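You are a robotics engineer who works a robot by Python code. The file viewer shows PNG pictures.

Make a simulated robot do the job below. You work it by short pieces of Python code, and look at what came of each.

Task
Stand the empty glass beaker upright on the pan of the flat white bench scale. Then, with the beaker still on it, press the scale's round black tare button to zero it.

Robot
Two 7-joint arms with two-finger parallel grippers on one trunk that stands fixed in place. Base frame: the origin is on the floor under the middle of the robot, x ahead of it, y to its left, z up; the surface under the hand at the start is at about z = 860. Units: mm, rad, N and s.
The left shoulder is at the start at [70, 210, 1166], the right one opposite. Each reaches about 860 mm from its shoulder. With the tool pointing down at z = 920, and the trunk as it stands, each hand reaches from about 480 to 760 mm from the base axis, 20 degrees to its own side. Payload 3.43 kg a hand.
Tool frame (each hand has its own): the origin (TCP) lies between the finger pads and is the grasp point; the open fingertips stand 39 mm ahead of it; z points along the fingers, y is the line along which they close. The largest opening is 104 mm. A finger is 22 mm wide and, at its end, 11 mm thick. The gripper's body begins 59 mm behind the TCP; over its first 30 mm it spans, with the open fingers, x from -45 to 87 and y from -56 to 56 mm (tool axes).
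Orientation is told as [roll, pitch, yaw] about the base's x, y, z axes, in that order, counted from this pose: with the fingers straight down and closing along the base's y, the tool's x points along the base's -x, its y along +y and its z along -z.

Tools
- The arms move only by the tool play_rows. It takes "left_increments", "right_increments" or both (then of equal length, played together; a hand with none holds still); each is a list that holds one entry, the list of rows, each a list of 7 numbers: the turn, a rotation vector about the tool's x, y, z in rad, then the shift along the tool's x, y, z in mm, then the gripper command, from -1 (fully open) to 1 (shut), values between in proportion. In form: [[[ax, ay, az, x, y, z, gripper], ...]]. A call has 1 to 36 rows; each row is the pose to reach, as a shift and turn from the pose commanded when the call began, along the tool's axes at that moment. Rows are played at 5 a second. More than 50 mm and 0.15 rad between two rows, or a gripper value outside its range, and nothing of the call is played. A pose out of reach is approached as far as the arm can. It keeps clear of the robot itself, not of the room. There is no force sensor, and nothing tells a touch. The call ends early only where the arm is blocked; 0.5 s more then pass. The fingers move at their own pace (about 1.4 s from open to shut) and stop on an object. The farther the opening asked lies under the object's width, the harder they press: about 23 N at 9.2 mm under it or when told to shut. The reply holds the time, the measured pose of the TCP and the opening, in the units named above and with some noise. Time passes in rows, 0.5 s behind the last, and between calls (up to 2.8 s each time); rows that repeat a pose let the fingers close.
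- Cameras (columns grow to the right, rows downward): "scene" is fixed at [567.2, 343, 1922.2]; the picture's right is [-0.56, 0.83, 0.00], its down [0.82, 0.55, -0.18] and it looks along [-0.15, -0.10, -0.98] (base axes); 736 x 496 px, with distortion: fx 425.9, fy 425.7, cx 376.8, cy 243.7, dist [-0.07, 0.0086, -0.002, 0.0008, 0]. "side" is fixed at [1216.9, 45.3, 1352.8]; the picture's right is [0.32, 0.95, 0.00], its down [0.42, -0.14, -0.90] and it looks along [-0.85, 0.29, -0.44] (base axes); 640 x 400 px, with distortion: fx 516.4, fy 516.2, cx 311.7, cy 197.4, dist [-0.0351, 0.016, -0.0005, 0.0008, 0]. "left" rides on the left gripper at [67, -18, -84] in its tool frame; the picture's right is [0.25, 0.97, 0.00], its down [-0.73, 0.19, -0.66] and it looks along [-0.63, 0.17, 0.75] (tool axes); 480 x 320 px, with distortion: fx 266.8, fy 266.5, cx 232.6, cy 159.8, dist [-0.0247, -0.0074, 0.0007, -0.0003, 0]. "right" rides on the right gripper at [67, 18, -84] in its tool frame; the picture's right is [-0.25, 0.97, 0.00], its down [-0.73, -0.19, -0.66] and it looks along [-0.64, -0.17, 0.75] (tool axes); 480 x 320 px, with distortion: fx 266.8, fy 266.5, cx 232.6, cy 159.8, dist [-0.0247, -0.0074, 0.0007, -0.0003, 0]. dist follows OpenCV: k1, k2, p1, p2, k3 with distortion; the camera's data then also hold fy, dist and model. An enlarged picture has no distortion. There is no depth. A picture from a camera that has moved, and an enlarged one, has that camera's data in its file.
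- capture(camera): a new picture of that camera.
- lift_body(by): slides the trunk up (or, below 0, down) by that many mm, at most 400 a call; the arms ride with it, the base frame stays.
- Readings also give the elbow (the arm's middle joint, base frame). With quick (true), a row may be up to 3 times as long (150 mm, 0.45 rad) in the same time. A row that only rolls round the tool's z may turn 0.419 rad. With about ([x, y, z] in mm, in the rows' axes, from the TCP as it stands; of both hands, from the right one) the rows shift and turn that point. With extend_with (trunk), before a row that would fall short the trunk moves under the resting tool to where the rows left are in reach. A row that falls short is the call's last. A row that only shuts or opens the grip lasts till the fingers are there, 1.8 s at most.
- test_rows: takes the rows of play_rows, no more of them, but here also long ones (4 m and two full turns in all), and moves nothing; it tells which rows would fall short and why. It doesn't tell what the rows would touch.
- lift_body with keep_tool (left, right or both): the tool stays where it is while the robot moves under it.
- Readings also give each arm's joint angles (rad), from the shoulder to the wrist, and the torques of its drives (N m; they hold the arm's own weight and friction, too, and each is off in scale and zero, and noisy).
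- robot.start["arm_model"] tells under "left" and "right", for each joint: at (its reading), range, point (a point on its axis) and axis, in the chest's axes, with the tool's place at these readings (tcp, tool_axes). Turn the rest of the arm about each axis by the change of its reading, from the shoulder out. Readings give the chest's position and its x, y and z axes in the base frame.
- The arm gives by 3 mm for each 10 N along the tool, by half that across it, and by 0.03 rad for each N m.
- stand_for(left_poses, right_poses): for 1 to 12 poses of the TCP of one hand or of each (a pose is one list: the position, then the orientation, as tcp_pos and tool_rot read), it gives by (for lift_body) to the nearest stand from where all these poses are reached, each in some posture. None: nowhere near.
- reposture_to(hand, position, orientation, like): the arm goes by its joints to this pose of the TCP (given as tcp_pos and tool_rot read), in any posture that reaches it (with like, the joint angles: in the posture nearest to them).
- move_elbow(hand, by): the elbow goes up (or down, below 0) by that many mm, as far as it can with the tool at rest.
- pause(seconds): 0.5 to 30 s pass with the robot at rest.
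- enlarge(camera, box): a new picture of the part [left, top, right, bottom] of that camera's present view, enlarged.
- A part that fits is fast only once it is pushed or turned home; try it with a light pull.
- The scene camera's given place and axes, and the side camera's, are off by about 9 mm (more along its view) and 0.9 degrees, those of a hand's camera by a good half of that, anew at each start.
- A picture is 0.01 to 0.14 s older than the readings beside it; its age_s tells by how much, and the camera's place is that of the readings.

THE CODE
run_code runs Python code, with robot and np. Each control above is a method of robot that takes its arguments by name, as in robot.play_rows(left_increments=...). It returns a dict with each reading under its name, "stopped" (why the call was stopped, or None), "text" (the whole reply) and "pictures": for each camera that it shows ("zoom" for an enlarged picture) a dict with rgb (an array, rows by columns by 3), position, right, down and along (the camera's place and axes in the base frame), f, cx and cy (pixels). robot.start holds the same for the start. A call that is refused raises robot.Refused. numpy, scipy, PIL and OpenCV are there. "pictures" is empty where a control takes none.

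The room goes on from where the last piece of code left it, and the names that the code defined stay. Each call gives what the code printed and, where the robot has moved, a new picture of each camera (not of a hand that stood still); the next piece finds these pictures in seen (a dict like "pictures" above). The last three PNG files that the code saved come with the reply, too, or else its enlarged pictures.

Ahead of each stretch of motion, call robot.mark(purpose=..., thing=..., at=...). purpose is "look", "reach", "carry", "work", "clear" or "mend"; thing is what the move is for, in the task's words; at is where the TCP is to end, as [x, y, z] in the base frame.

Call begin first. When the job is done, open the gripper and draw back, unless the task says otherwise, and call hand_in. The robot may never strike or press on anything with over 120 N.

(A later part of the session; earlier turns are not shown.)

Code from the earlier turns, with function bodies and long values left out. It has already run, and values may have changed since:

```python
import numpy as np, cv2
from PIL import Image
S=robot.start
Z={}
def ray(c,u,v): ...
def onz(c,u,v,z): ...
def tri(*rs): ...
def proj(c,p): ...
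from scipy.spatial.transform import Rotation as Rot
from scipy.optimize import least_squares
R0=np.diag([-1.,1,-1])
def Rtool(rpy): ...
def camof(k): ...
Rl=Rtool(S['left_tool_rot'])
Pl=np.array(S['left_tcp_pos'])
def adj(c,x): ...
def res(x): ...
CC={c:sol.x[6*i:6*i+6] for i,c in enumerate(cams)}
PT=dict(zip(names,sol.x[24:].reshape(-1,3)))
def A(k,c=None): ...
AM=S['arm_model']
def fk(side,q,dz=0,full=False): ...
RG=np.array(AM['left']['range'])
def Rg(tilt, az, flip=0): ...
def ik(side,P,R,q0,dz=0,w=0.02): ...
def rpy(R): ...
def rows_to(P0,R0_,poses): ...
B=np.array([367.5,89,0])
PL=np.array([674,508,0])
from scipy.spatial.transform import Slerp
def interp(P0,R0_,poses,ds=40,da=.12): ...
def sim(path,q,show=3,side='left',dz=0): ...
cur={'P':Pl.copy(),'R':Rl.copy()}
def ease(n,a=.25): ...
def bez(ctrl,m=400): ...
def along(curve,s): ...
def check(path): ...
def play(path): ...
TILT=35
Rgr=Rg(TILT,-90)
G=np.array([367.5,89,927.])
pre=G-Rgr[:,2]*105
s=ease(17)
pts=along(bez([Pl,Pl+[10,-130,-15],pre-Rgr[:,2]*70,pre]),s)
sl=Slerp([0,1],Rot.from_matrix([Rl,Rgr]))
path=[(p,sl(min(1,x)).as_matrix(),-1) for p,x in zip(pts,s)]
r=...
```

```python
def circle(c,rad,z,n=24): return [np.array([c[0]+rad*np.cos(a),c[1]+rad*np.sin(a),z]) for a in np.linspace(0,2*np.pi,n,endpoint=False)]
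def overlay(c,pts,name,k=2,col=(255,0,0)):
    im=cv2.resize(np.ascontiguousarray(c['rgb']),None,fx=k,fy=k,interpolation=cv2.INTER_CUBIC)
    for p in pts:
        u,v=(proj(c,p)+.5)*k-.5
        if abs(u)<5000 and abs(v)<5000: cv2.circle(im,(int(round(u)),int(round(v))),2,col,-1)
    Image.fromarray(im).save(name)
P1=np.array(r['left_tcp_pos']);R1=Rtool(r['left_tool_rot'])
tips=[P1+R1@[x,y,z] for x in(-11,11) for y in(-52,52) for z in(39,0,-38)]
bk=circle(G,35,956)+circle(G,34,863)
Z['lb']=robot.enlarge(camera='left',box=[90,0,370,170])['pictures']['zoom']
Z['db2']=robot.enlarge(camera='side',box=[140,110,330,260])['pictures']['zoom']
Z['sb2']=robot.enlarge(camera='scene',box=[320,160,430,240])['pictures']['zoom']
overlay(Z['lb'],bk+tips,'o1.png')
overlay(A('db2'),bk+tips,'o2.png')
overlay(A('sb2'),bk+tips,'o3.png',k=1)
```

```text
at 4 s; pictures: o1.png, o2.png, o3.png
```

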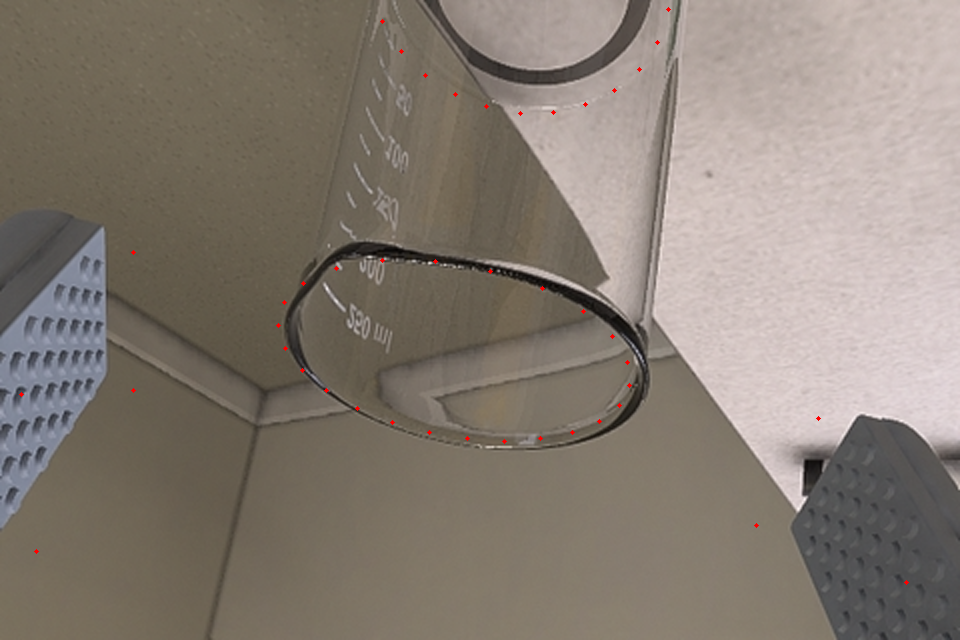

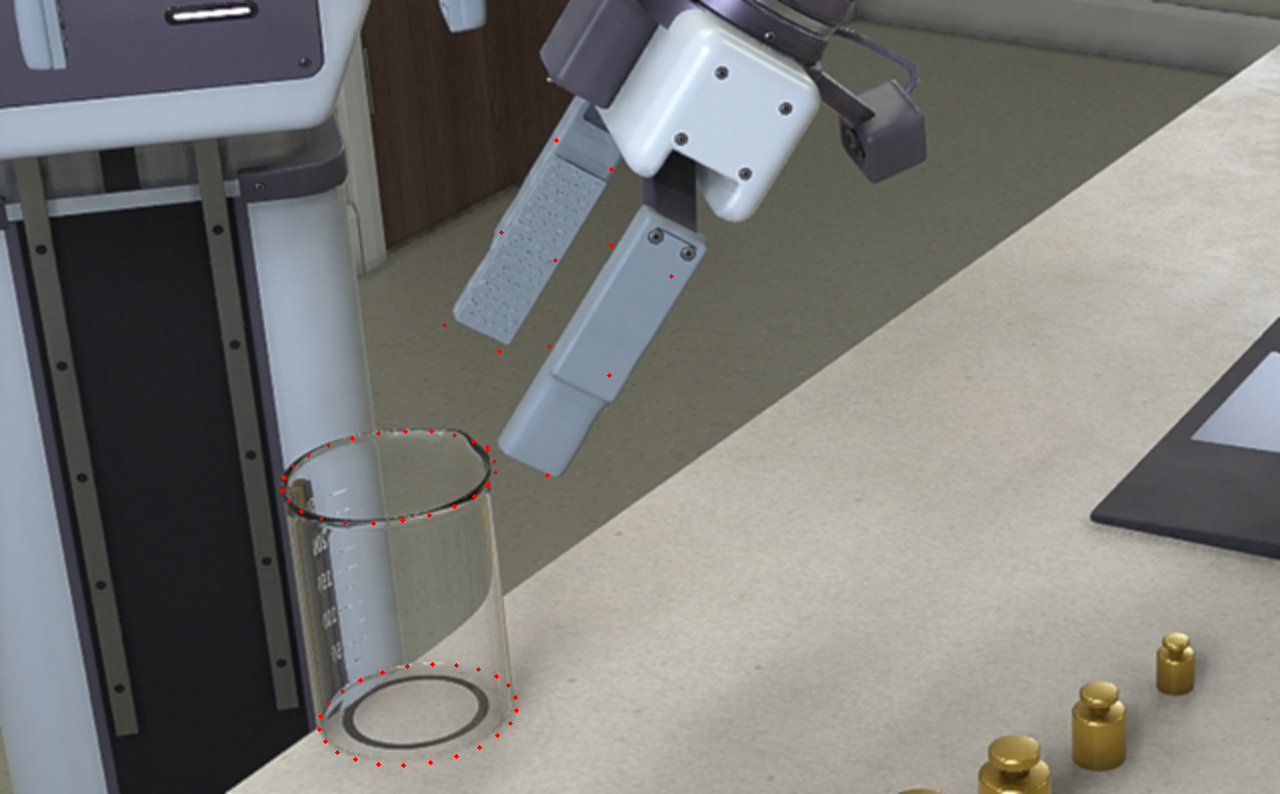

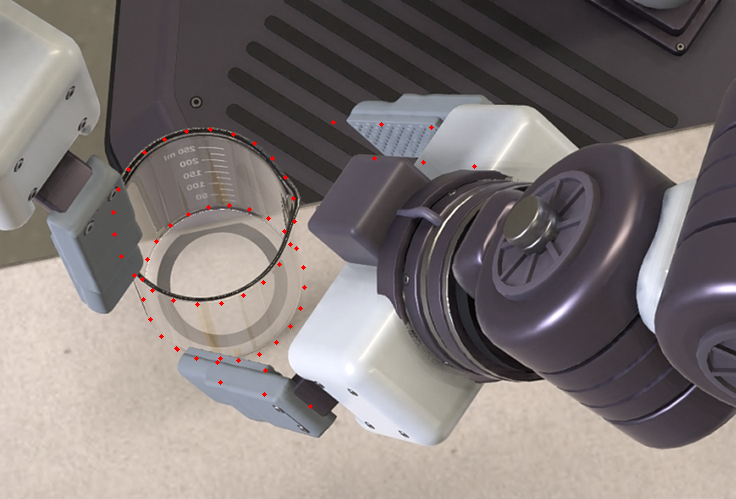

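```python
def adjL(c,Rt,x=None):
    x=CC['left'] if x is None else x
    M=Rt@Rl.T
    return adj(c,np.r_[M@x[:3],M@x[3:]])
c=adjL(Z['lb'],R1)
overlay(c,bk+tips,'o1.png')
for (u,v),t in zip([(106,228),(106,375),(862,416),(792,530)],[(11,-52,39),(-11,-52,39),(11,52,39),(-11,52,39)]):
    print(t,((proj(c,P1+R1@t)+.5)*2-.5).round(1),u,v)
```

```text
(11, -52, 39) [ 97.9 262. ] 106 228
(-11, -52, 39) [101.2 410.1] 106 375
(11, 52, 39) [838.8 439.6] 862 416
(-11, 52, 39) [770.7 552.8] 792 530
at 4 s; pictures: o1.png
```

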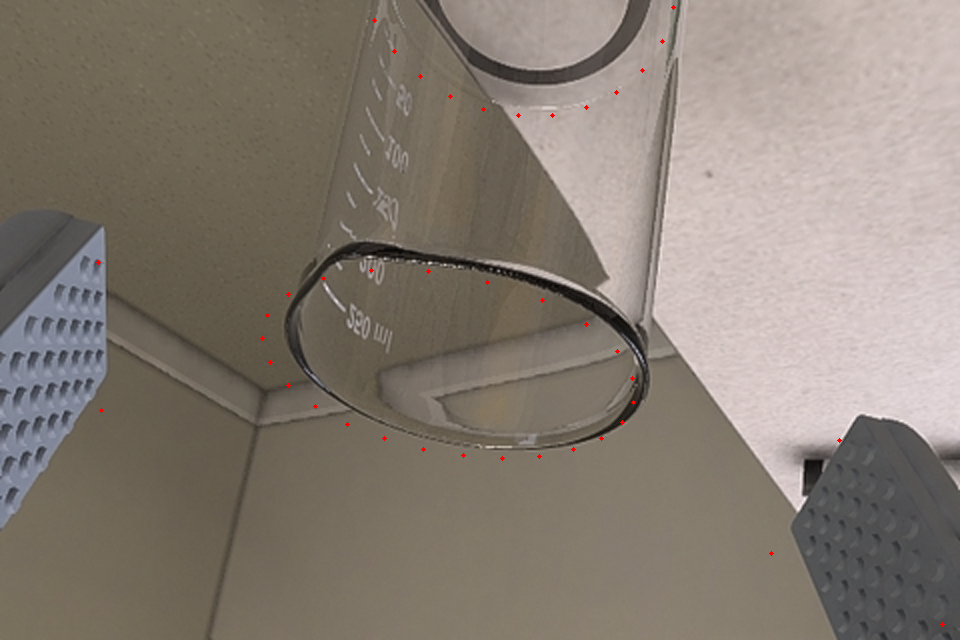

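```python
gw=lambda w:1-2*w/104
s=ease(7,.35)
path=[(pre+(G-pre)*x,Rgr,-1) for x in s]+[(G,Rgr,gw(60))]*2
if check(path):
    r=play(path)
    Z['db3']=robot.enlarge(camera='side',box=[140,140,290,265])['pictures']['zoom']
```

```text
rows 9 max step [20.685  0.   ] every row is in reach
time_s: 7.4
left_tcp_pos: [367.3, 90.5, 927.8]
left_tool_rot: [-0.002, -0.611, -1.568]
left_grip_width: 68.5
left_joint angles: [-0.998, 2.484, 0.607, 2.386, -0.244, -0.009, 1.454]
left_joint torques: [14.68, 2.27, 3.5, 0.69, 1.23, 0.51, -0.12]
left_elbow: [328.5, 415.2, 1305.8]
right_tcp_pos: [440.9, 62.6, 1171.3]
right_tool_rot: [-0.002, 0.003, 0.001]
right_grip_width: 104.1
right_joint angles: [2.381, -0.086, -1.77, 1.4, -1.463, 0.838, 3.018]
right_joint torques: [15.72, 4.55, 5.22, -4.38, 0.22, 0.18, 0.02]
right_elbow: [318.4, -150.5, 1416.3]
left joints allow a turn about the tool's z of: [4.363, -1.571]
trunk travel left (down, up): [-661.0, 279.0]
chest position: [4.2, 1.6, 1166.3]
chest axes: [[1.0, 0.0, -0.0036], [0.0, 1.0, -0.0014], [0.0036, 0.0014, 1.0]]
stopped None aim [367.5  89.  927. ] [ 0.    -0.611 -1.571]
at 7 s; pictures: scene, left, side, 041_zoom.png
```

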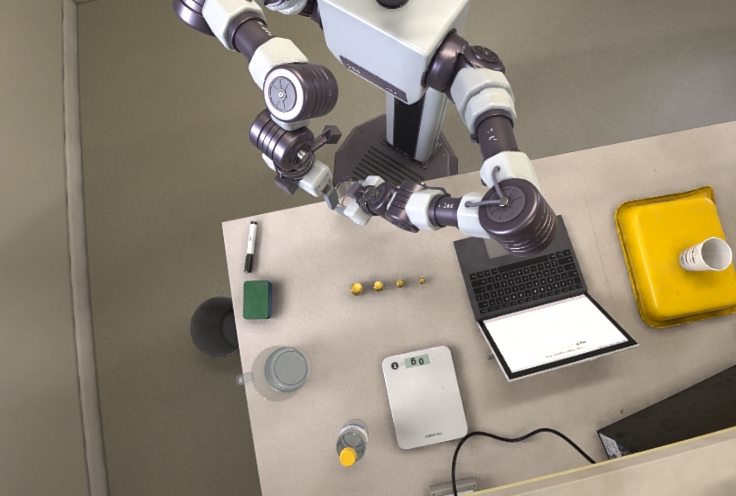

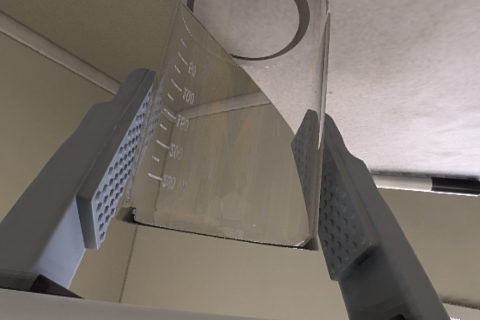

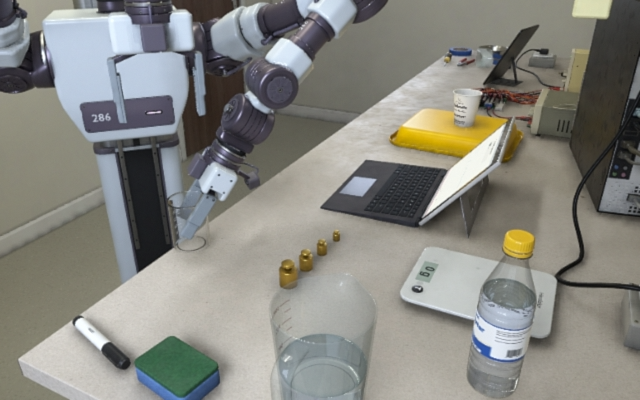

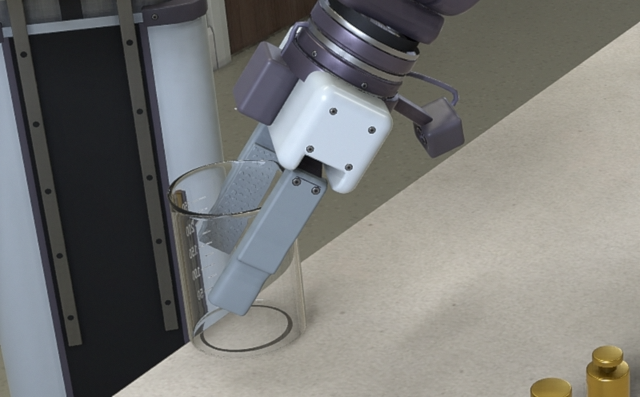

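```python
Gm=np.array(r['left_tcp_pos']);held0=seen['left']
PL=np.array([677,511,0.]);AZ=20
hov=PL+[0,0,927+19+18]
curve=bez([G,G+[0,0,90],G+[0,70,115],G+[70,130,95],PL+[-110,-130,1030],PL+[-10,-10,1040],hov])
n=28;s=ease(n,.25)
pts=along(curve,s)
u=np.clip((s-.07)/(.95-.07),0,1);u=.6*u+.4*(3*u**2-2*u**3)
path=[(p,Rg(TILT,-90+(AZ+90)*x),gw(60)) for p,x in zip(pts,u)]
sim(path,r['left_joint angles'],2)
ok=check(path)
```

```text
0 [368.  89. 931.] [-1.03  2.45  0.69  2.37 -0.32  0.01  1.46] err 0.0 0.0 elb [ 327.  422. 1292.] w5 [ 367.  247. 1157.] w6 [ 368.  203. 1095.]
2 [368.  92. 953.] [-0.97  2.42  0.73  2.39 -0.37  0.07  1.51] err 0.0 0.0 elb [ 314.  430. 1304.] w5 [ 363.  249. 1179.] w6 [ 368.  206. 1117.]
4 [371. 107. 986.] [-0.86  2.35  0.74  2.41 -0.42  0.14  1.58] err 0.0 0.0 elb [ 285.  448. 1321.] w5 [ 353.  264. 1211.] w6 [ 366.  221. 1149.]
6 [ 388.  144. 1012.] [-0.72  2.24  0.68  2.4  -0.47  0.21  1.64] err 0.0 0.0 elb [ 243.  476. 1328.] w5 [ 343.  296. 1235.] w6 [ 366.  256. 1175.]
8 [ 416.  189. 1023.] [-0.61  2.16  0.59  2.34 -0.53  0.23  1.69] err 0.0 0.0 elb [ 212.  497. 1323.] w5 [ 342.  330. 1245.] w6 [ 374.  295. 1186.]
10 [ 448.  232. 1026.] [-0.56  2.1   0.53  2.26 -0.59  0.21  1.77] err 0.0 0.0 elb [ 194.  508. 1316.] w5 [ 347.  356. 1249.] w6 [ 384.  327. 1190.]
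12 [ 481.  275. 1028.] [-0.54  2.08  0.5   2.18 -0.62  0.15  1.87] err 0.0 0.0 elb [ 188.  512. 1312.] w5 [ 357.  377. 1250.] w6 [ 398.  353. 1191.]
14 [ 515.  317. 1027.] [-0.55  2.09  0.48  2.08 -0.65  0.09  2.  ] err 0.0 0.0 elb [ 192.  511. 1312.] w5 [ 373.  391. 1251.] w6 [ 416.  374. 1191.]
16 [ 549.  359. 1026.] [-0.61  2.12  0.49  1.96 -0.68  0.03  2.13] err 0.0 0.0 elb [ 206.  504. 1313.] w5 [ 397.  402. 1251.] w6 [ 440.  391. 1189.]
18 [ 584.  400. 1023.] [-0.7   2.17  0.52  1.81 -0.71  0.    2.26] err 0.0 0.0 elb [ 227.  494. 1312.] w5 [ 426.  412. 1248.] w6 [ 470.  409. 1186.]
20 [ 618.  442. 1017.] [-0.8   2.23  0.56  1.62 -0.73  0.    2.36] err 0.0 0.0 elb [ 254.  481. 1306.] w5 [ 462.  422. 1242.] w6 [ 505.  428. 1180.]
22 [ 649.  478. 1005.] [-0.92  2.29  0.58  1.43 -0.72  0.03  2.42] err 0.0 0.0 elb [ 282.  465. 1295.] w5 [ 495.  434. 1230.] w6 [ 538.  447. 1169.]
24 [669. 502. 987.] [-1.02  2.35  0.56  1.27 -0.67  0.07  2.46] err 0.0 0.0 elb [ 305.  452. 1281.] w5 [ 518.  443. 1210.] w6 [ 561.  463. 1151.]
26 [676. 510. 968.] [-1.07  2.37  0.52  1.21 -0.6   0.1   2.47] err 0.0 0.0 elb [ 315.  447. 1270.] w5 [ 525.  450. 1190.] w6 [ 569.  471. 1132.]
27 [677. 511. 964.] [-1.08  2.37  0.52  1.21 -0.59  0.1   2.48] err 0.0 0.0 elb [ 316.  446. 1268.] w5 [ 526.  451. 1186.] w6 [ 569.  472. 1127.]
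rows 28 max step [27.065  0.118] every row is in reach
at 7 s; pictures: scene, side
```

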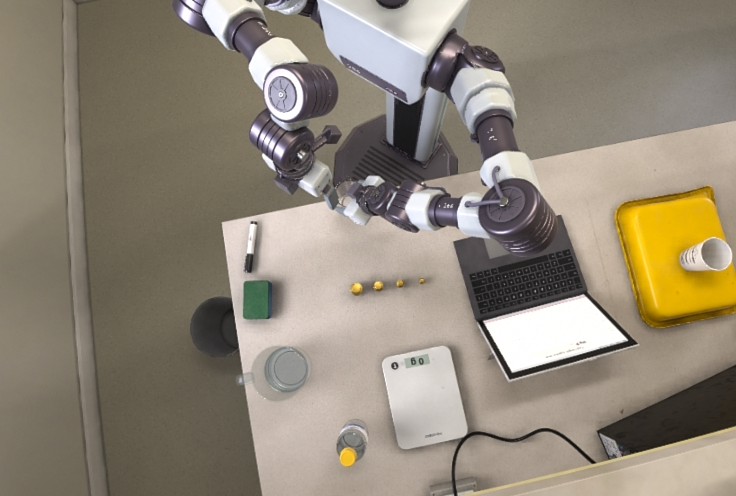

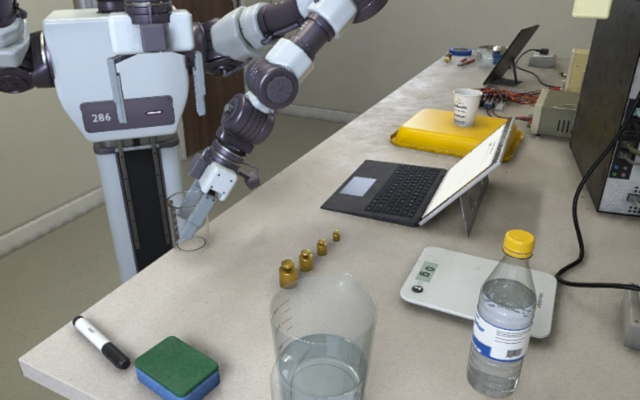

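```python
robot.mark(purpose='carry',thing='empty glass beaker onto the pan of the bench scale',at=[677.,511.,946.])
r=play(path)
Z['ds2']=robot.enlarge(camera='side',box=[385,190,575,350])['pictures']['zoom']
Z['ss2']=robot.enlarge(camera='scene',box=[360,335,490,460])['pictures']['zoom']
```

```text
time_s: 13.4
left_tcp_pos: [676.6, 511.6, 964.5]
left_tool_rot: [0.012, -0.613, 0.342]
left_grip_width: 68.5
left_joint angles: [-1.037, 2.386, 0.45, 1.253, -0.559, 0.091, 2.515]
left_joint torques: [20.62, 7.23, 4.65, -4.66, 1.05, -0.25, -0.03]
left_elbow: [315.7, 443.9, 1276.2]
right_tcp_pos: [441.0, 62.7, 1171.4]
right_tool_rot: [-0.002, 0.003, 0.001]
right_grip_width: 104.1
right_joint angles: [2.379, -0.08, -1.766, 1.408, -1.461, 0.834, 3.025]
right_joint torques: [16.18, 4.21, 5.1, -4.27, 0.21, 0.23, 0.03]
right_elbow: [317.1, -152.0, 1418.3]
left joints allow a turn about the tool's z of: [5.76, -0.524]
trunk travel left (down, up): [-661.0, 279.0]
chest position: [6.1, 2.7, 1166.2]
chest axes: [[1.0, 0.0, -0.0042], [0.0, 1.0, -0.0023], [0.0042, 0.0023, 1.0]]
stopped None aim [677. 511. 964.] [-0.    -0.611  0.349]
at 13 s; pictures: scene, left, side, 046_zoom.png, 047_zoom.png
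```

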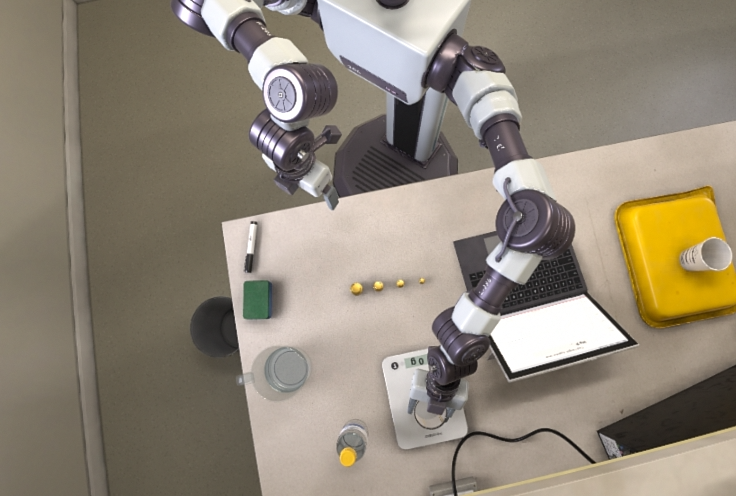

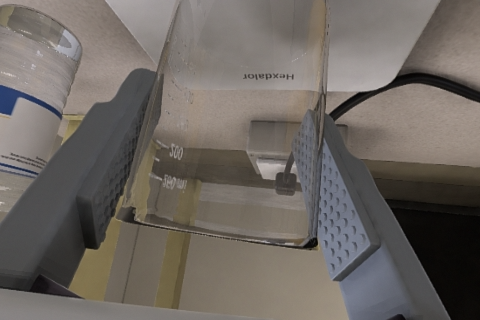

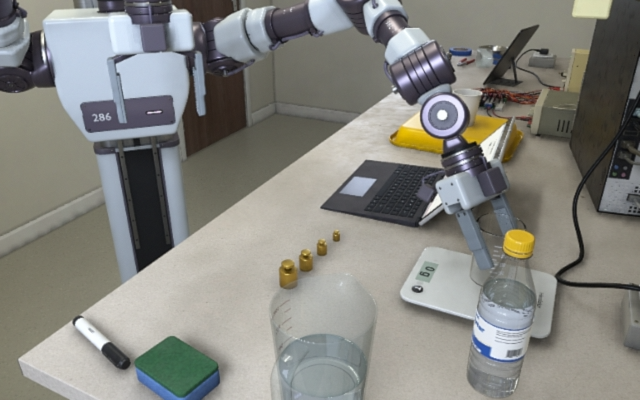

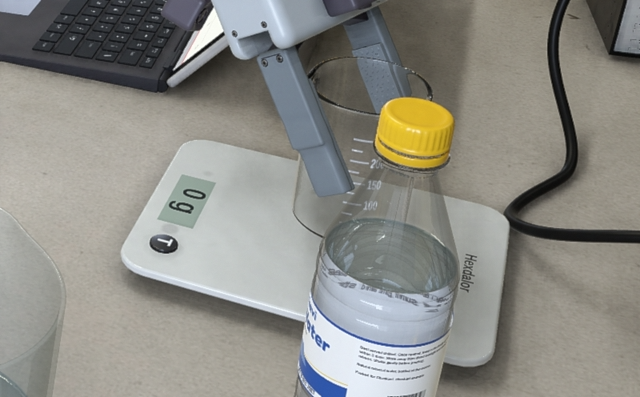

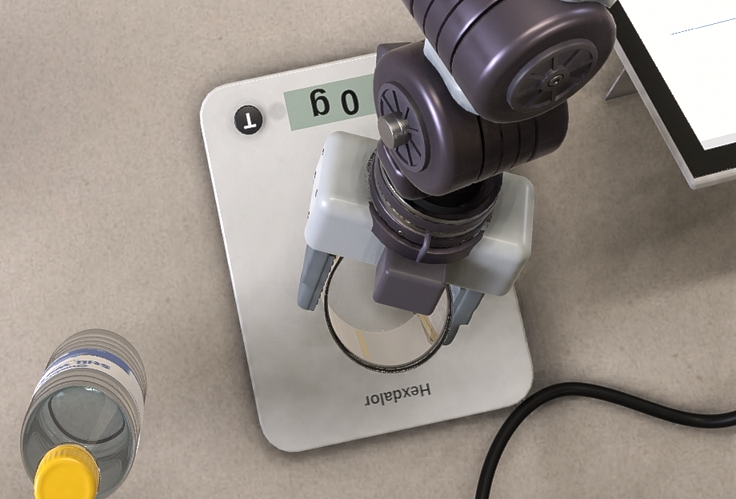

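```python
Rp=Rg(TILT,AZ);put=PL+[0,0,945.5]
path=[(hov+(put-hov)*x,Rp,gw(60)) for x in(.3,.6,.82,.95,1)]
r=play(path)
Z['ds2']=robot.enlarge(camera='side',box=[385,190,575,350])['pictures']['zoom']
```

```text
time_s: 15.0
left_tcp_pos: [677.3, 511.1, 945.7]
left_tool_rot: [0.012, -0.613, 0.342]
left_grip_width: 68.5
left_joint angles: [-1.084, 2.386, 0.459, 1.239, -0.532, 0.075, 2.519]
left_joint torques: [22.05, 6.43, 4.03, -4.74, 0.91, -0.37, -0.08]
left_elbow: [317.9, 440.9, 1270.1]
right_tcp_pos: [441.1, 62.7, 1171.4]
right_tool_rot: [-0.002, 0.003, 0.001]
right_grip_width: 104.1
right_joint angles: [2.379, -0.08, -1.766, 1.408, -1.461, 0.834, 3.025]
right_joint torques: [16.3, 4.24, 4.96, -4.37, 0.22, 0.24, 0.01]
right_elbow: [317.1, -152.0, 1418.3]
left joints allow a turn about the tool's z of: [5.76, -0.524]
trunk travel left (down, up): [-661.0, 279.0]
chest position: [6.2, 2.7, 1166.1]
chest axes: [[1.0, 0.0, -0.0043], [0.0, 1.0, -0.0023], [0.0043, 0.0023, 1.0]]
stopped None aim [677.  511.  945.5] [-0.    -0.611  0.349]
at 15 s; pictures: scene, left, side, 050_zoom.png
```

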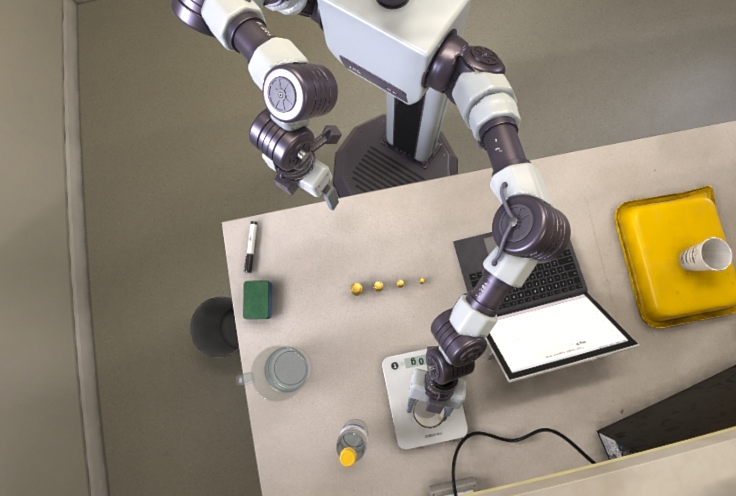

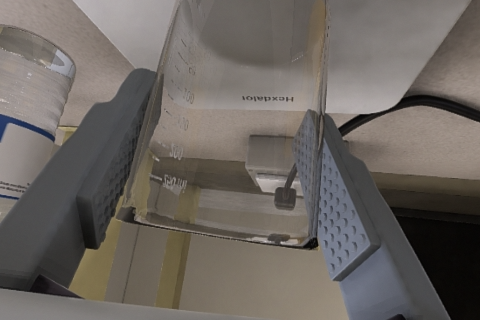

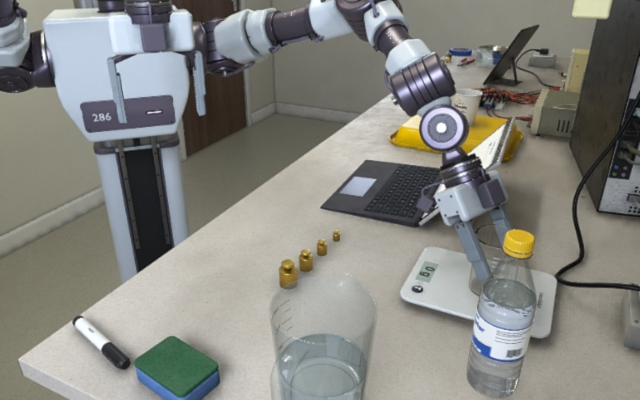

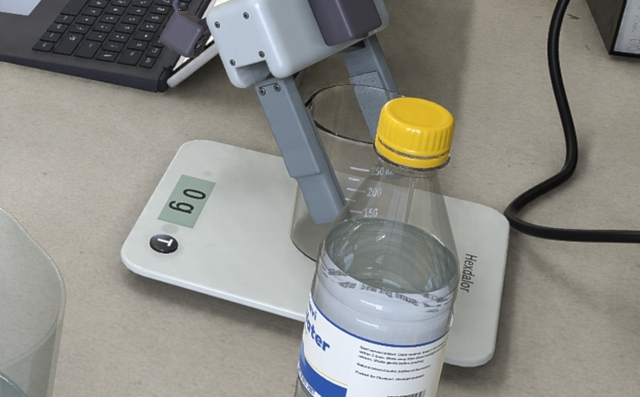

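```python
put=PL+[0,0,943.5]
r=play([(put,Rp,gw(60))])
Z['ds2']=robot.enlarge(camera='side',box=[395,225,515,310])['pictures']['zoom']
```

```text
time_s: 15.6
left_tcp_pos: [677.5, 510.0, 946.0]
left_tool_rot: [0.008, -0.613, 0.344]
left_grip_width: 68.5
left_joint angles: [-1.082, 2.382, 0.459, 1.241, -0.529, 0.072, 2.517]
left_joint torques: [20.71, 6.19, 3.62, -3.91, 0.78, -0.36, -0.1]
left_elbow: [316.8, 443.6, 1268.6]
right_tcp_pos: [441.0, 62.6, 1171.4]
right_tool_rot: [-0.002, 0.003, 0.001]
right_grip_width: 104.1
right_joint angles: [2.379, -0.08, -1.766, 1.408, -1.461, 0.834, 3.025]
right_joint torques: [15.96, 3.73, 5.21, -4.38, 0.24, 0.17, 0.04]
right_elbow: [317.1, -152.0, 1418.3]
left joints allow a turn about the tool's z of: [5.76, -0.524]
trunk travel left (down, up): [-661.0, 279.0]
chest position: [6.1, 2.6, 1166.2]
chest axes: [[1.0, 0.0, -0.0042], [0.0, 1.0, -0.0022], [0.0042, 0.0022, 1.0]]
stopped None aim [677.  511.  943.5] [-0.    -0.611  0.349]
at 16 s; pictures: scene, side, 053_zoom.png
```

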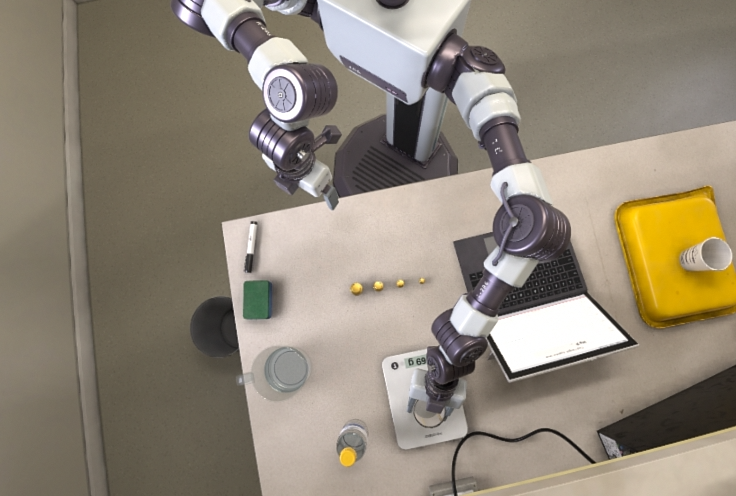

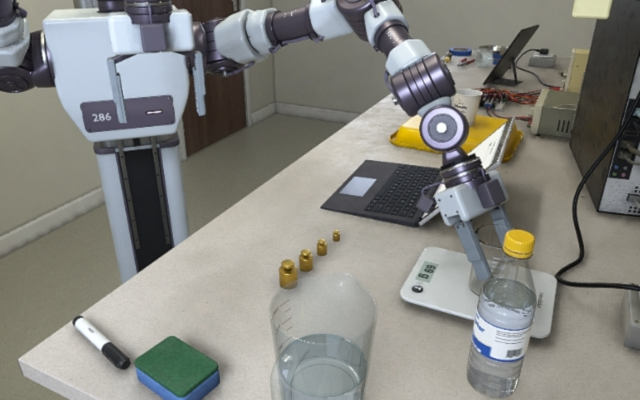

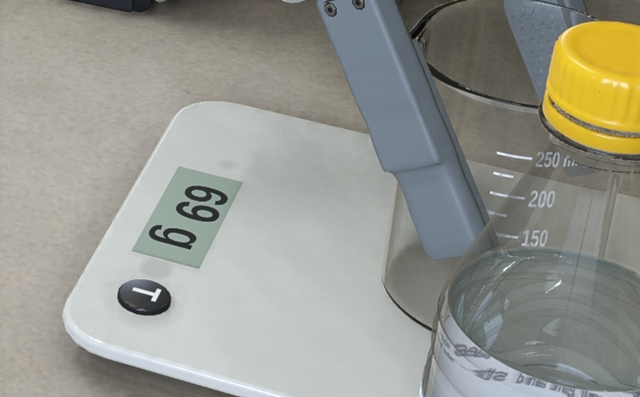

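```python
BT=np.array([643.8,402.0,883.5])
ct=np.array([8.,0,39])
Rb=Rg(15,AZ)
hb=BT+[0,0,28]-Rb@ct
back=put-Rp[:,2]*80
rel=[(put,Rp,gw(98))]+[(put+(back-put)*x,Rp,gw(98)) for x in(.1,.3,.55,.8,1)]
curve=bez([back,back-Rp[:,2]*55,np.array([612,425,1050]),hb+[0,0,70],hb])
n=13;t=(np.arange(n)+.5)/n;v=np.minimum(1,(1-t)/.3)**.7;s=np.cumsum(v)/v.sum()
pts=along(curve,s)
go=[(p,Rg(TILT+(15-TILT)*np.clip((x-.15)/.8,0,1),AZ),float(gw(98)+(1-gw(98))*np.clip((x-.2)/.55,0,1))) for p,x in zip(pts,s)]
def clear(P,R,w):
    q=[[x,sg*(w/2+d),z] for x in(-11,0,11) for sg in(-1,1) for d in(0,12) for z in np.linspace(-59,39,15)]
    q+=[[x,y,-59] for x in np.linspace(-45,87,8) for y in np.linspace(-56,56,8)]
    q=P+np.array(q)@R.T
    dr=np.maximum(0,np.linalg.norm(q[:,:2]-PL[:2],axis=1)-35.5);dz=np.maximum(0,q[:,2]-975)
    return np.hypot(dr,dz).min()
pw=[98]*3+[(1-g)*52 for _,_,g in rel+go]
for i,(P,R,g) in enumerate(rel+go): print(P.round(),round(g,2),round(clear(P,R,(1-g)*52),1),round(clear(P,R,pw[i+1]),1))
check(rel+go+[(hb-[0,0,34],Rb,1)])
sim(go+[(hb-[0,0,34],Rb,1)],r['left_joint angles'],3);
```

```text
[677. 511. 944.] -0.88 13.3 13.3
[673. 509. 950.] -0.88 13.5 13.5
[664. 506. 963.] -0.88 13.5 13.5
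[653. 502. 980.] -0.88 13.5 13.5
[643. 498. 996.] -0.88 13.8 13.8
[ 634.  495. 1009.] -0.88 17.7 17.7
[ 626.  490. 1021.] -0.88 26.1 26.1
[ 620.  481. 1032.] -0.88 33.5 33.5
[ 617.  467. 1038.] -0.67 36.4 37.9
[ 617.  452. 1039.] -0.37 37.3 38.3
[ 621.  437. 1035.] -0.07 34.8 34.4
[ 625.  425. 1027.] 0.23 32.8 28.3
[ 630.  416. 1016.] 0.53 36.9 27.5
[ 635.  409. 1003.] 0.83 46.8 35.1
[638. 405. 988.] 1.0 54.3 44.4
[640. 402. 974.] 1.0 56.6 53.0
[641. 401. 963.] 1.0 57.8 57.8
[642. 401. 955.] 1.0 52.4 52.4
[642. 401. 951.] 1.0 49.0 49.0
rows 20 max step [34.     0.038] every row is in reach
0 [ 626.  490. 1021.] [-0.84  2.26  0.56  1.5  -0.8  -0.01  2.48] err 0.0 0.0 elb [ 264.  474. 1305.] w5 [ 478.  437. 1247.] w6 [ 518.  451. 1185.]
3 [ 617.  452. 1039.] [-0.84  2.3   0.69  1.51 -0.98  0.05  2.53] err 0.0 0.0 elb [ 273.  462. 1314.] w5 [ 486.  402. 1276.] w6 [ 524.  418. 1212.]
6 [ 630.  416. 1016.] [-0.96  2.41  0.75  1.4  -1.02  0.16  2.56] err 0.0 0.0 elb [ 310.  433. 1307.] w5 [ 521.  369. 1264.] w6 [ 556.  388. 1199.]
9 [640. 402. 974.] [-1.08  2.49  0.74  1.25 -1.    0.28  2.54] err 0.0 0.0 elb [ 341.  408. 1285.] w5 [ 554.  358. 1229.] w6 [ 586.  382. 1165.]
12 [642. 401. 951.] [-1.13  2.52  0.72  1.21 -0.97  0.32  2.54] err 0.0 0.0 elb [ 351.  401. 1273.] w5 [ 562.  358. 1208.] w6 [ 593.  383. 1144.]
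13 [642. 401. 917.] [-1.15  2.55  0.59  1.24 -0.81  0.33  2.63] err 0.0 0.0 elb [ 358.  394. 1266.] w5 [ 560.  359. 1174.] w6 [ 593.  383. 1110.]
at 16 s; pictures: scene, side
```

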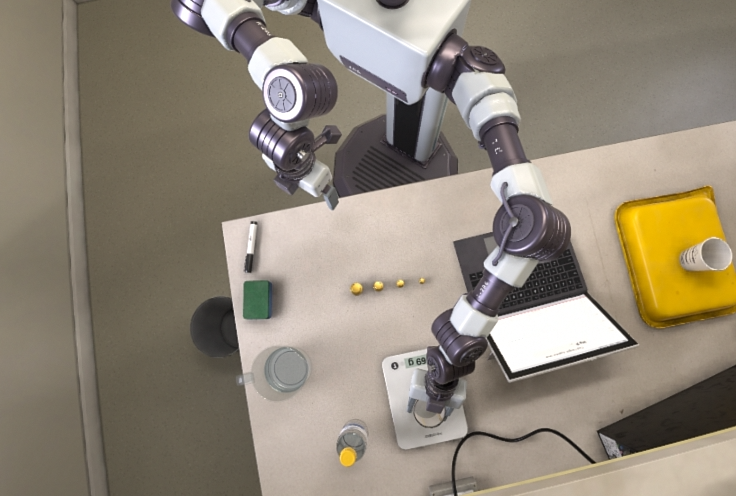

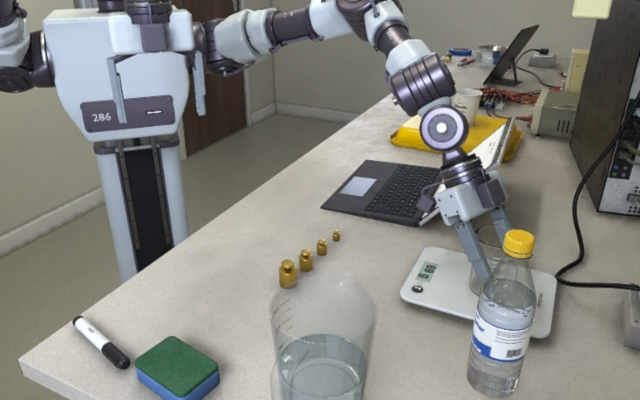

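```python
TB=22
Rb=Rg(TB,AZ);ct=np.array([9.,0,39])
hb=BT+[0,0,22]-Rb@ct
back=put-Rp[:,2]*105
rel=[(put,Rp,gw(98))]+[(put+(back-put)*x,Rp,gw(98)) for x in(.07,.22,.44,.68,.88,1)]
curve=bez([back,np.array([608,455,1035]),hb+[-8,0,65],hb])
s=ease(12,.25);pts=along(curve,s)
go=[(p,Rg(TILT+(TB-TILT)*np.clip((x-.05)/.9,0,1),AZ),float(gw(98)+(1-gw(98))*np.clip((i+1)/8,0,1))) for i,(p,x) in enumerate(zip(pts,s))]
pw=[98]*3+[(1-g)*52 for _,_,g in rel+go]
cl=[min(clear(P,R,(1-g)*52),clear(P,R,pw[i+1])) for i,(P,R,g) in enumerate(rel+go)]
print(np.round(cl))
if check(rel+go+[(hb-[0,0,28],Rb,1)]) and min(cl)>12:
    robot.mark(purpose='clear',thing='empty glass beaker',at=list(map(float,back)))
    r=play(rel)
    if r['stopped'] is None and r['left_grip_width']>90:
        robot.mark(purpose='reach',thing='round black tare button',at=list(map(float,hb)))
        r=play(go)
        Z['ds3']=robot.enlarge(camera='side',box=[385,230,495,315])['pictures']['zoom']
        Z['ss3']=robot.enlarge(camera='scene',box=[360,335,490,460])['pictures']['zoom']
```

```text
[13. 14. 14. 14. 14. 25. 35. 31. 28. 26. 24. 20. 22. 31. 41. 50. 57. 55. 51.]
rows 20 max step [28.     0.026] every row is in reach
time_s: 18.0
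left_tcp_pos: [619.9, 489.0, 1031.3]
left_tool_rot: [0.008, -0.613, 0.344]
left_grip_width: 97.7
left_joint angles: [-0.742, 2.297, 0.424, 1.559, -0.738, 0.014, 2.548]
left_joint torques: [17.27, 10.56, 5.18, -4.01, 0.79, -0.22, -0.1]
left_elbow: [254.8, 465.2, 1327.0]
right_tcp_pos: [442.2, 61.8, 1171.2]
right_tool_rot: [-0.002, 0.003, 0.001]
right_grip_width: 104.1
right_joint angles: [2.379, -0.082, -1.768, 1.405, -1.461, 0.834, 3.021]
right_joint torques: [16.2, 3.98, 5.36, -4.06, 0.24, 0.13, 0.1]
right_elbow: [317.1, -152.0, 1418.3]
left joints allow a turn about the tool's z of: [5.76, -0.524]
trunk travel left (down, up): [-661.0, 279.0]
chest position: [5.8, 2.6, 1166.1]
chest axes: [[1.0, 0.0, -0.0039], [0.0, 1.0, -0.0023], [0.0039, 0.0023, 1.0]]
stopped None aim [ 620.4  490.4 1029.5] [-0.    -0.611  0.349]
time_s: 20.7
left_tcp_pos: [638.1, 400.6, 944.9]
left_tool_rot: [0.002, -0.384, 0.352]
left_grip_width: 0.0
left_joint angles: [-1.028, 2.491, 0.571, 1.44, -0.792, 0.148, 2.705]
left_joint torques: [21.07, 4.32, 3.74, -3.51, 0.57, -0.24, -0.09]
left_elbow: [333.4, 413.8, 1293.7]
right_tcp_pos: [441.9, 61.7, 1171.4]
right_tool_rot: [-0.002, 0.003, 0.001]
right_grip_width: 104.1
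right_joint angles: [2.384, -0.084, -1.768, 1.401, -1.464, 0.84, 3.018]
right_joint torques: [16.11, 4.46, 5.0, -4.32, 0.23, 0.21, 0.01]
right_elbow: [317.0, -150.4, 1415.8]
left joints allow a turn about the tool's z of: [5.76, -0.349]
trunk travel left (down, up): [-661.0, 279.0]
chest position: [4.9, 1.9, 1164.8]
chest axes: [[1.0, 0.0, -0.0042], [0.0, 1.0, -0.0019], [0.0042, 0.0019, 1.0]]
stopped None aim [637.9 399.9 945. ] [ 0.    -0.384  0.349]
at 21 s; pictures: scene, left, side, 060_zoom.png, 061_zoom.png
```

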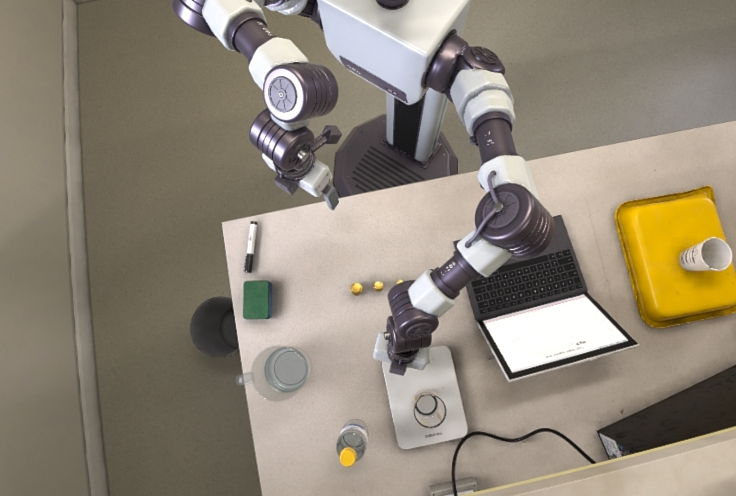

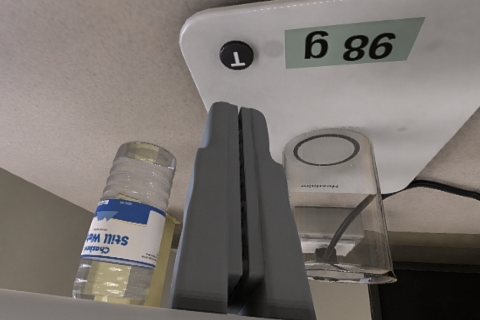

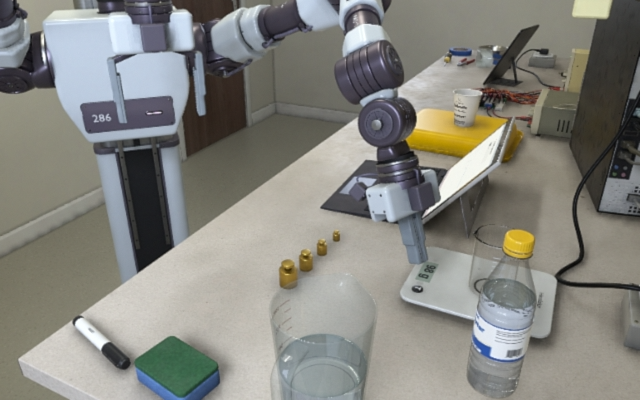

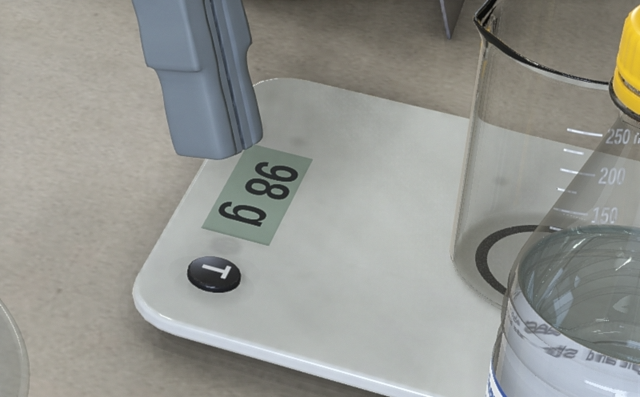

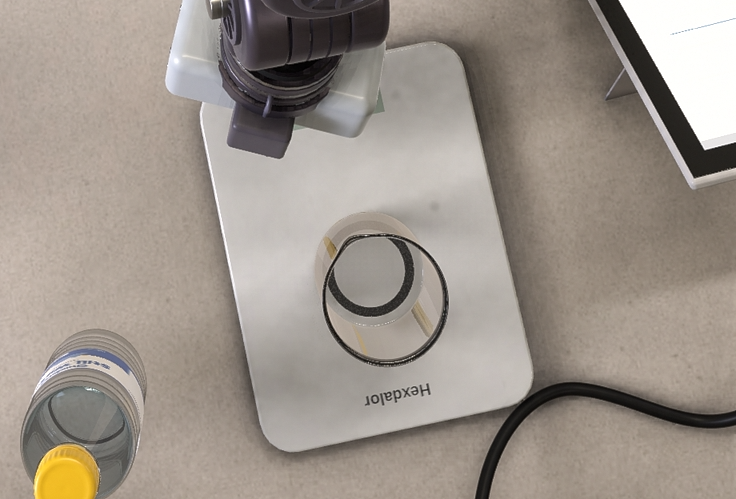

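```python
P2=np.array(r['left_tcp_pos']);R2=Rtool(r['left_tool_rot'])
Z['lt']=robot.enlarge(camera='left',box=[170,25,320,135])['pictures']['zoom']
Z['dt']=robot.enlarge(camera='side',box=[385,235,455,300])['pictures']['zoom']
tp=[P2+R2@[x,y,39] for x in(-11,11) for y in(-11,0,11)]+[BT]
overlay(adjL(Z['lt'],R2),tp,'o1.png')
overlay(A('dt'),tp,'o2.png')
```

```text
at 21 s; pictures: o1.png, o2.png
```

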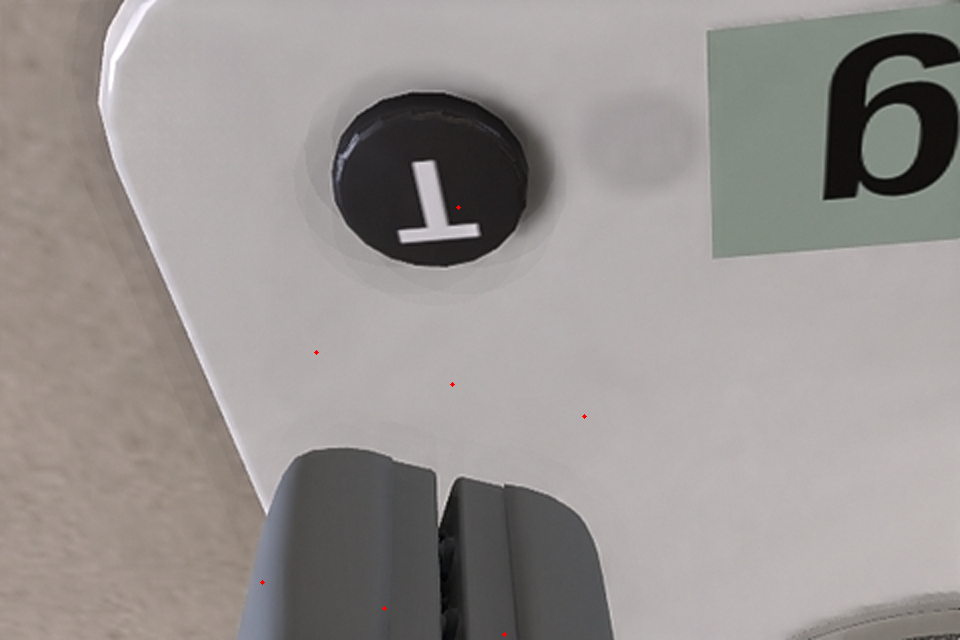

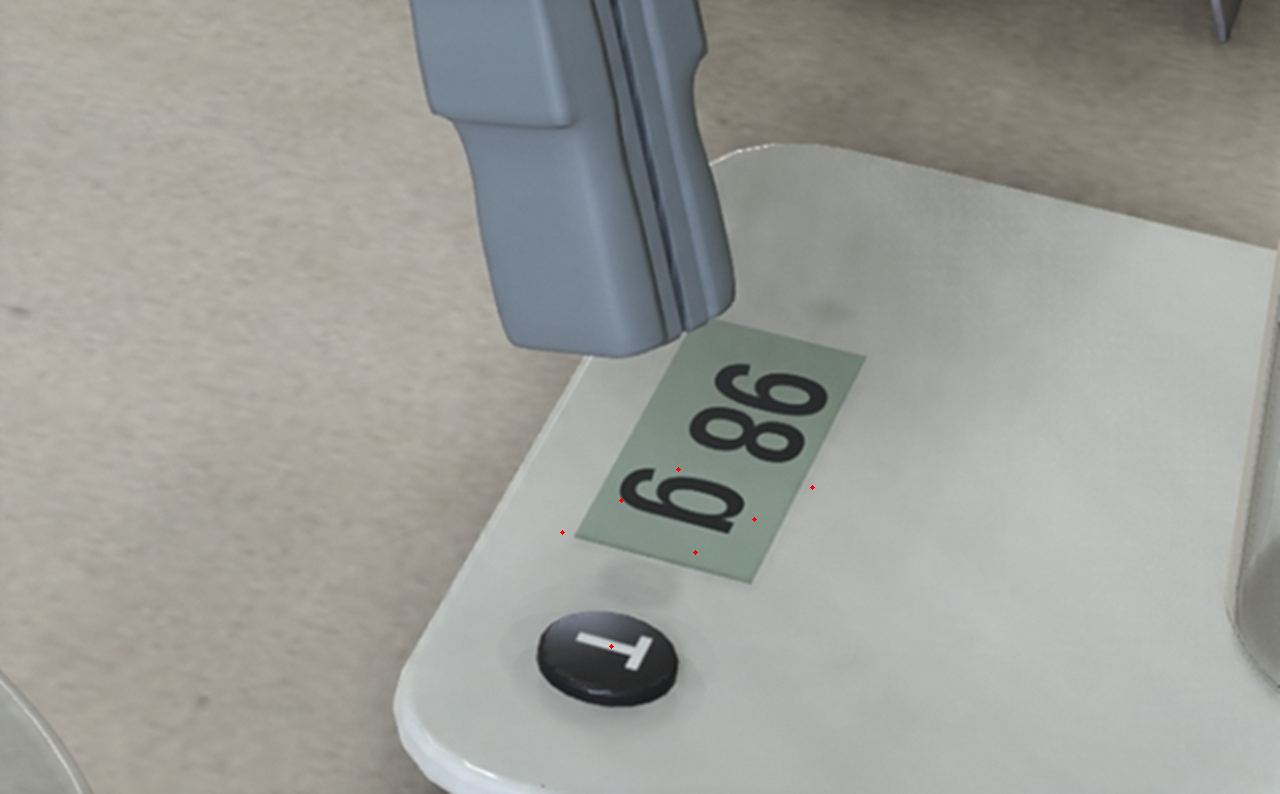

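```python
h=lambda u,v:((u+.5)/2-.5,(v+.5)/2-.5)
L=seen['left']
def f(x,ret=False):
    cx=x[:6];zt=x[6];off=x[7:10];bt=x[10:13];xt=x[13]
    a=adj(Z['lt'],cx);b=adj(L,cx);d=A('dt');r_=[]
    def add(c,p,uv,s): r_.extend((proj(c,p)-uv)/c['f']*np.linalg.norm(p-c['position'])/s)
    add(a,PT['d1'],h(708,31),.4);add(a,PT['d4'],h(713,258),.4)
    add(b,PT['d2'],(425,17),.6);add(b,PT['d3'],(405,62),.6);add(b,PT['hex'],(319,186),2)
    add(a,bt,h(431,188),.3);add(d,bt,h(608,652),.3);add(A('ss'),bt,(248.5,120),.4)
    T=lambda q:P2+off+R2@np.array(q)
    add(a,T([xt,0,zt]),h(447,473),.4);add(d,T([-xt,0,zt]),h(685,332),.4)
    add(d,T([xt-1,-10,zt]),h(512,346),1)
    r_+=list(cx[:3]/6)+list(cx[3:]/.012)+list(off/2.5)+[(xt-10.5)/.5]
    return np.array(r_)
s2=least_squares(f,np.r_[np.zeros(6),15,0,0,0,BT,10.5],x_scale=np.r_[1,1,1,.001,.001,.001,np.ones(8)])
print(s2.cost,s2.x.round(3));print(s2.fun.round(1))
zt=s2.x[6];off=s2.x[7:10];bt=s2.x[10:13]
for x in(10.5,8,0,-10.5): print(x,'button - tip',(bt-(P2+off+R2@[x,0,zt])).round(1))
```

```text
5.153957335089505 [  1.037   4.1    -3.944  -0.003   0.      0.003  15.21   -4.352  -0.725  -1.75  643.68  402.141 882.393  10.351]
[ 0.7  0.7  0.2  0.2 -0.1  0.3  0.1 -1.2 -0.5 -0.1 -0.3 -0.1  1.  -0.  -0.3 -1.1 -0.4 -0.2  0.4 -0.2  0.3 -0.   0.2  0.7 -0.7 -0.3  0.   0.2 -1.7 -0.3 -0.7 -0.3]
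10.5 button - tip [ 13.7   3.6 -42.7]
8 button - tip [ 11.6   2.8 -43.7]
0 button - tip [  4.6   0.3 -46.7]
-10.5 button - tip [ -4.5  -3.1 -50.6]
at 21 s; pictures: none, as the robot has not moved
```

```python
d=bt-(P2+off+R2@[9.5,0,zt])
touch=P2+d
start=cur['P'].copy()
lat=np.r_[(touch-start)[:2],0];dzz=(touch-start)[2]
hs=[37,28,19,11,5.5,2,-.5,-2,-3]
ls=[.2,.55,.85,1,1,1,1,1,1]
path=[(np.r_[(start+lat*l)[:2],touch[2]+hh],Rb,1) for hh,l in zip(hs,ls)]
print(touch,[round(clear(p,R,0)) for p,R,g in path])
if check(path):
    robot.mark(purpose='work',thing='round black tare button',at=list(map(float,path[-1][0])))
    r=play(path)
    Z['dt2']=robot.enlarge(camera='side',box=[385,245,455,310])['pictures']['zoom']
    Z['lt2']=robot.enlarge(camera='left',box=[170,50,320,160])['pictures']['zoom']
```

```text
[650.96254098 403.90946214 901.80430268] [45, 36, 27, 21, 20, 19, 19, 19, 19]
rows 9 max step [10.192  0.   ] every row is in reach
time_s: 22.7
left_tcp_pos: [650.3, 403.7, 901.5]
left_tool_rot: [0.002, -0.39, 0.35]
left_grip_width: 0.0
left_joint angles: [-1.147, 2.51, 0.576, 1.354, -0.721, 0.126, 2.693]
left_joint torques: [18.91, 4.04, 3.68, -2.51, 0.45, 0.3, -0.11]
left_elbow: [352.7, 409.1, 1266.0]
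right_tcp_pos: [441.7, 61.5, 1171.5]
right_tool_rot: [-0.002, 0.003, 0.001]
right_grip_width: 104.1
right_joint angles: [2.382, -0.084, -1.768, 1.401, -1.464, 0.84, 3.018]
right_joint torques: [15.73, 3.8, 4.91, -4.66, 0.22, 0.19, 0.0]
right_elbow: [317.0, -150.4, 1415.8]
left joints allow a turn about the tool's z of: [5.76, -0.175]
trunk travel left (down, up): [-661.0, 279.0]
chest position: [4.6, 1.8, 1164.9]
chest axes: [[1.0, 0.0, -0.004], [0.0, 1.0, -0.0018], [0.004, 0.0018, 1.0]]
stopped None aim [651.  403.9 898.8] [ 0.    -0.384  0.349]
at 23 s; pictures: scene, left, side, 067_zoom.png, 068_zoom.png
```

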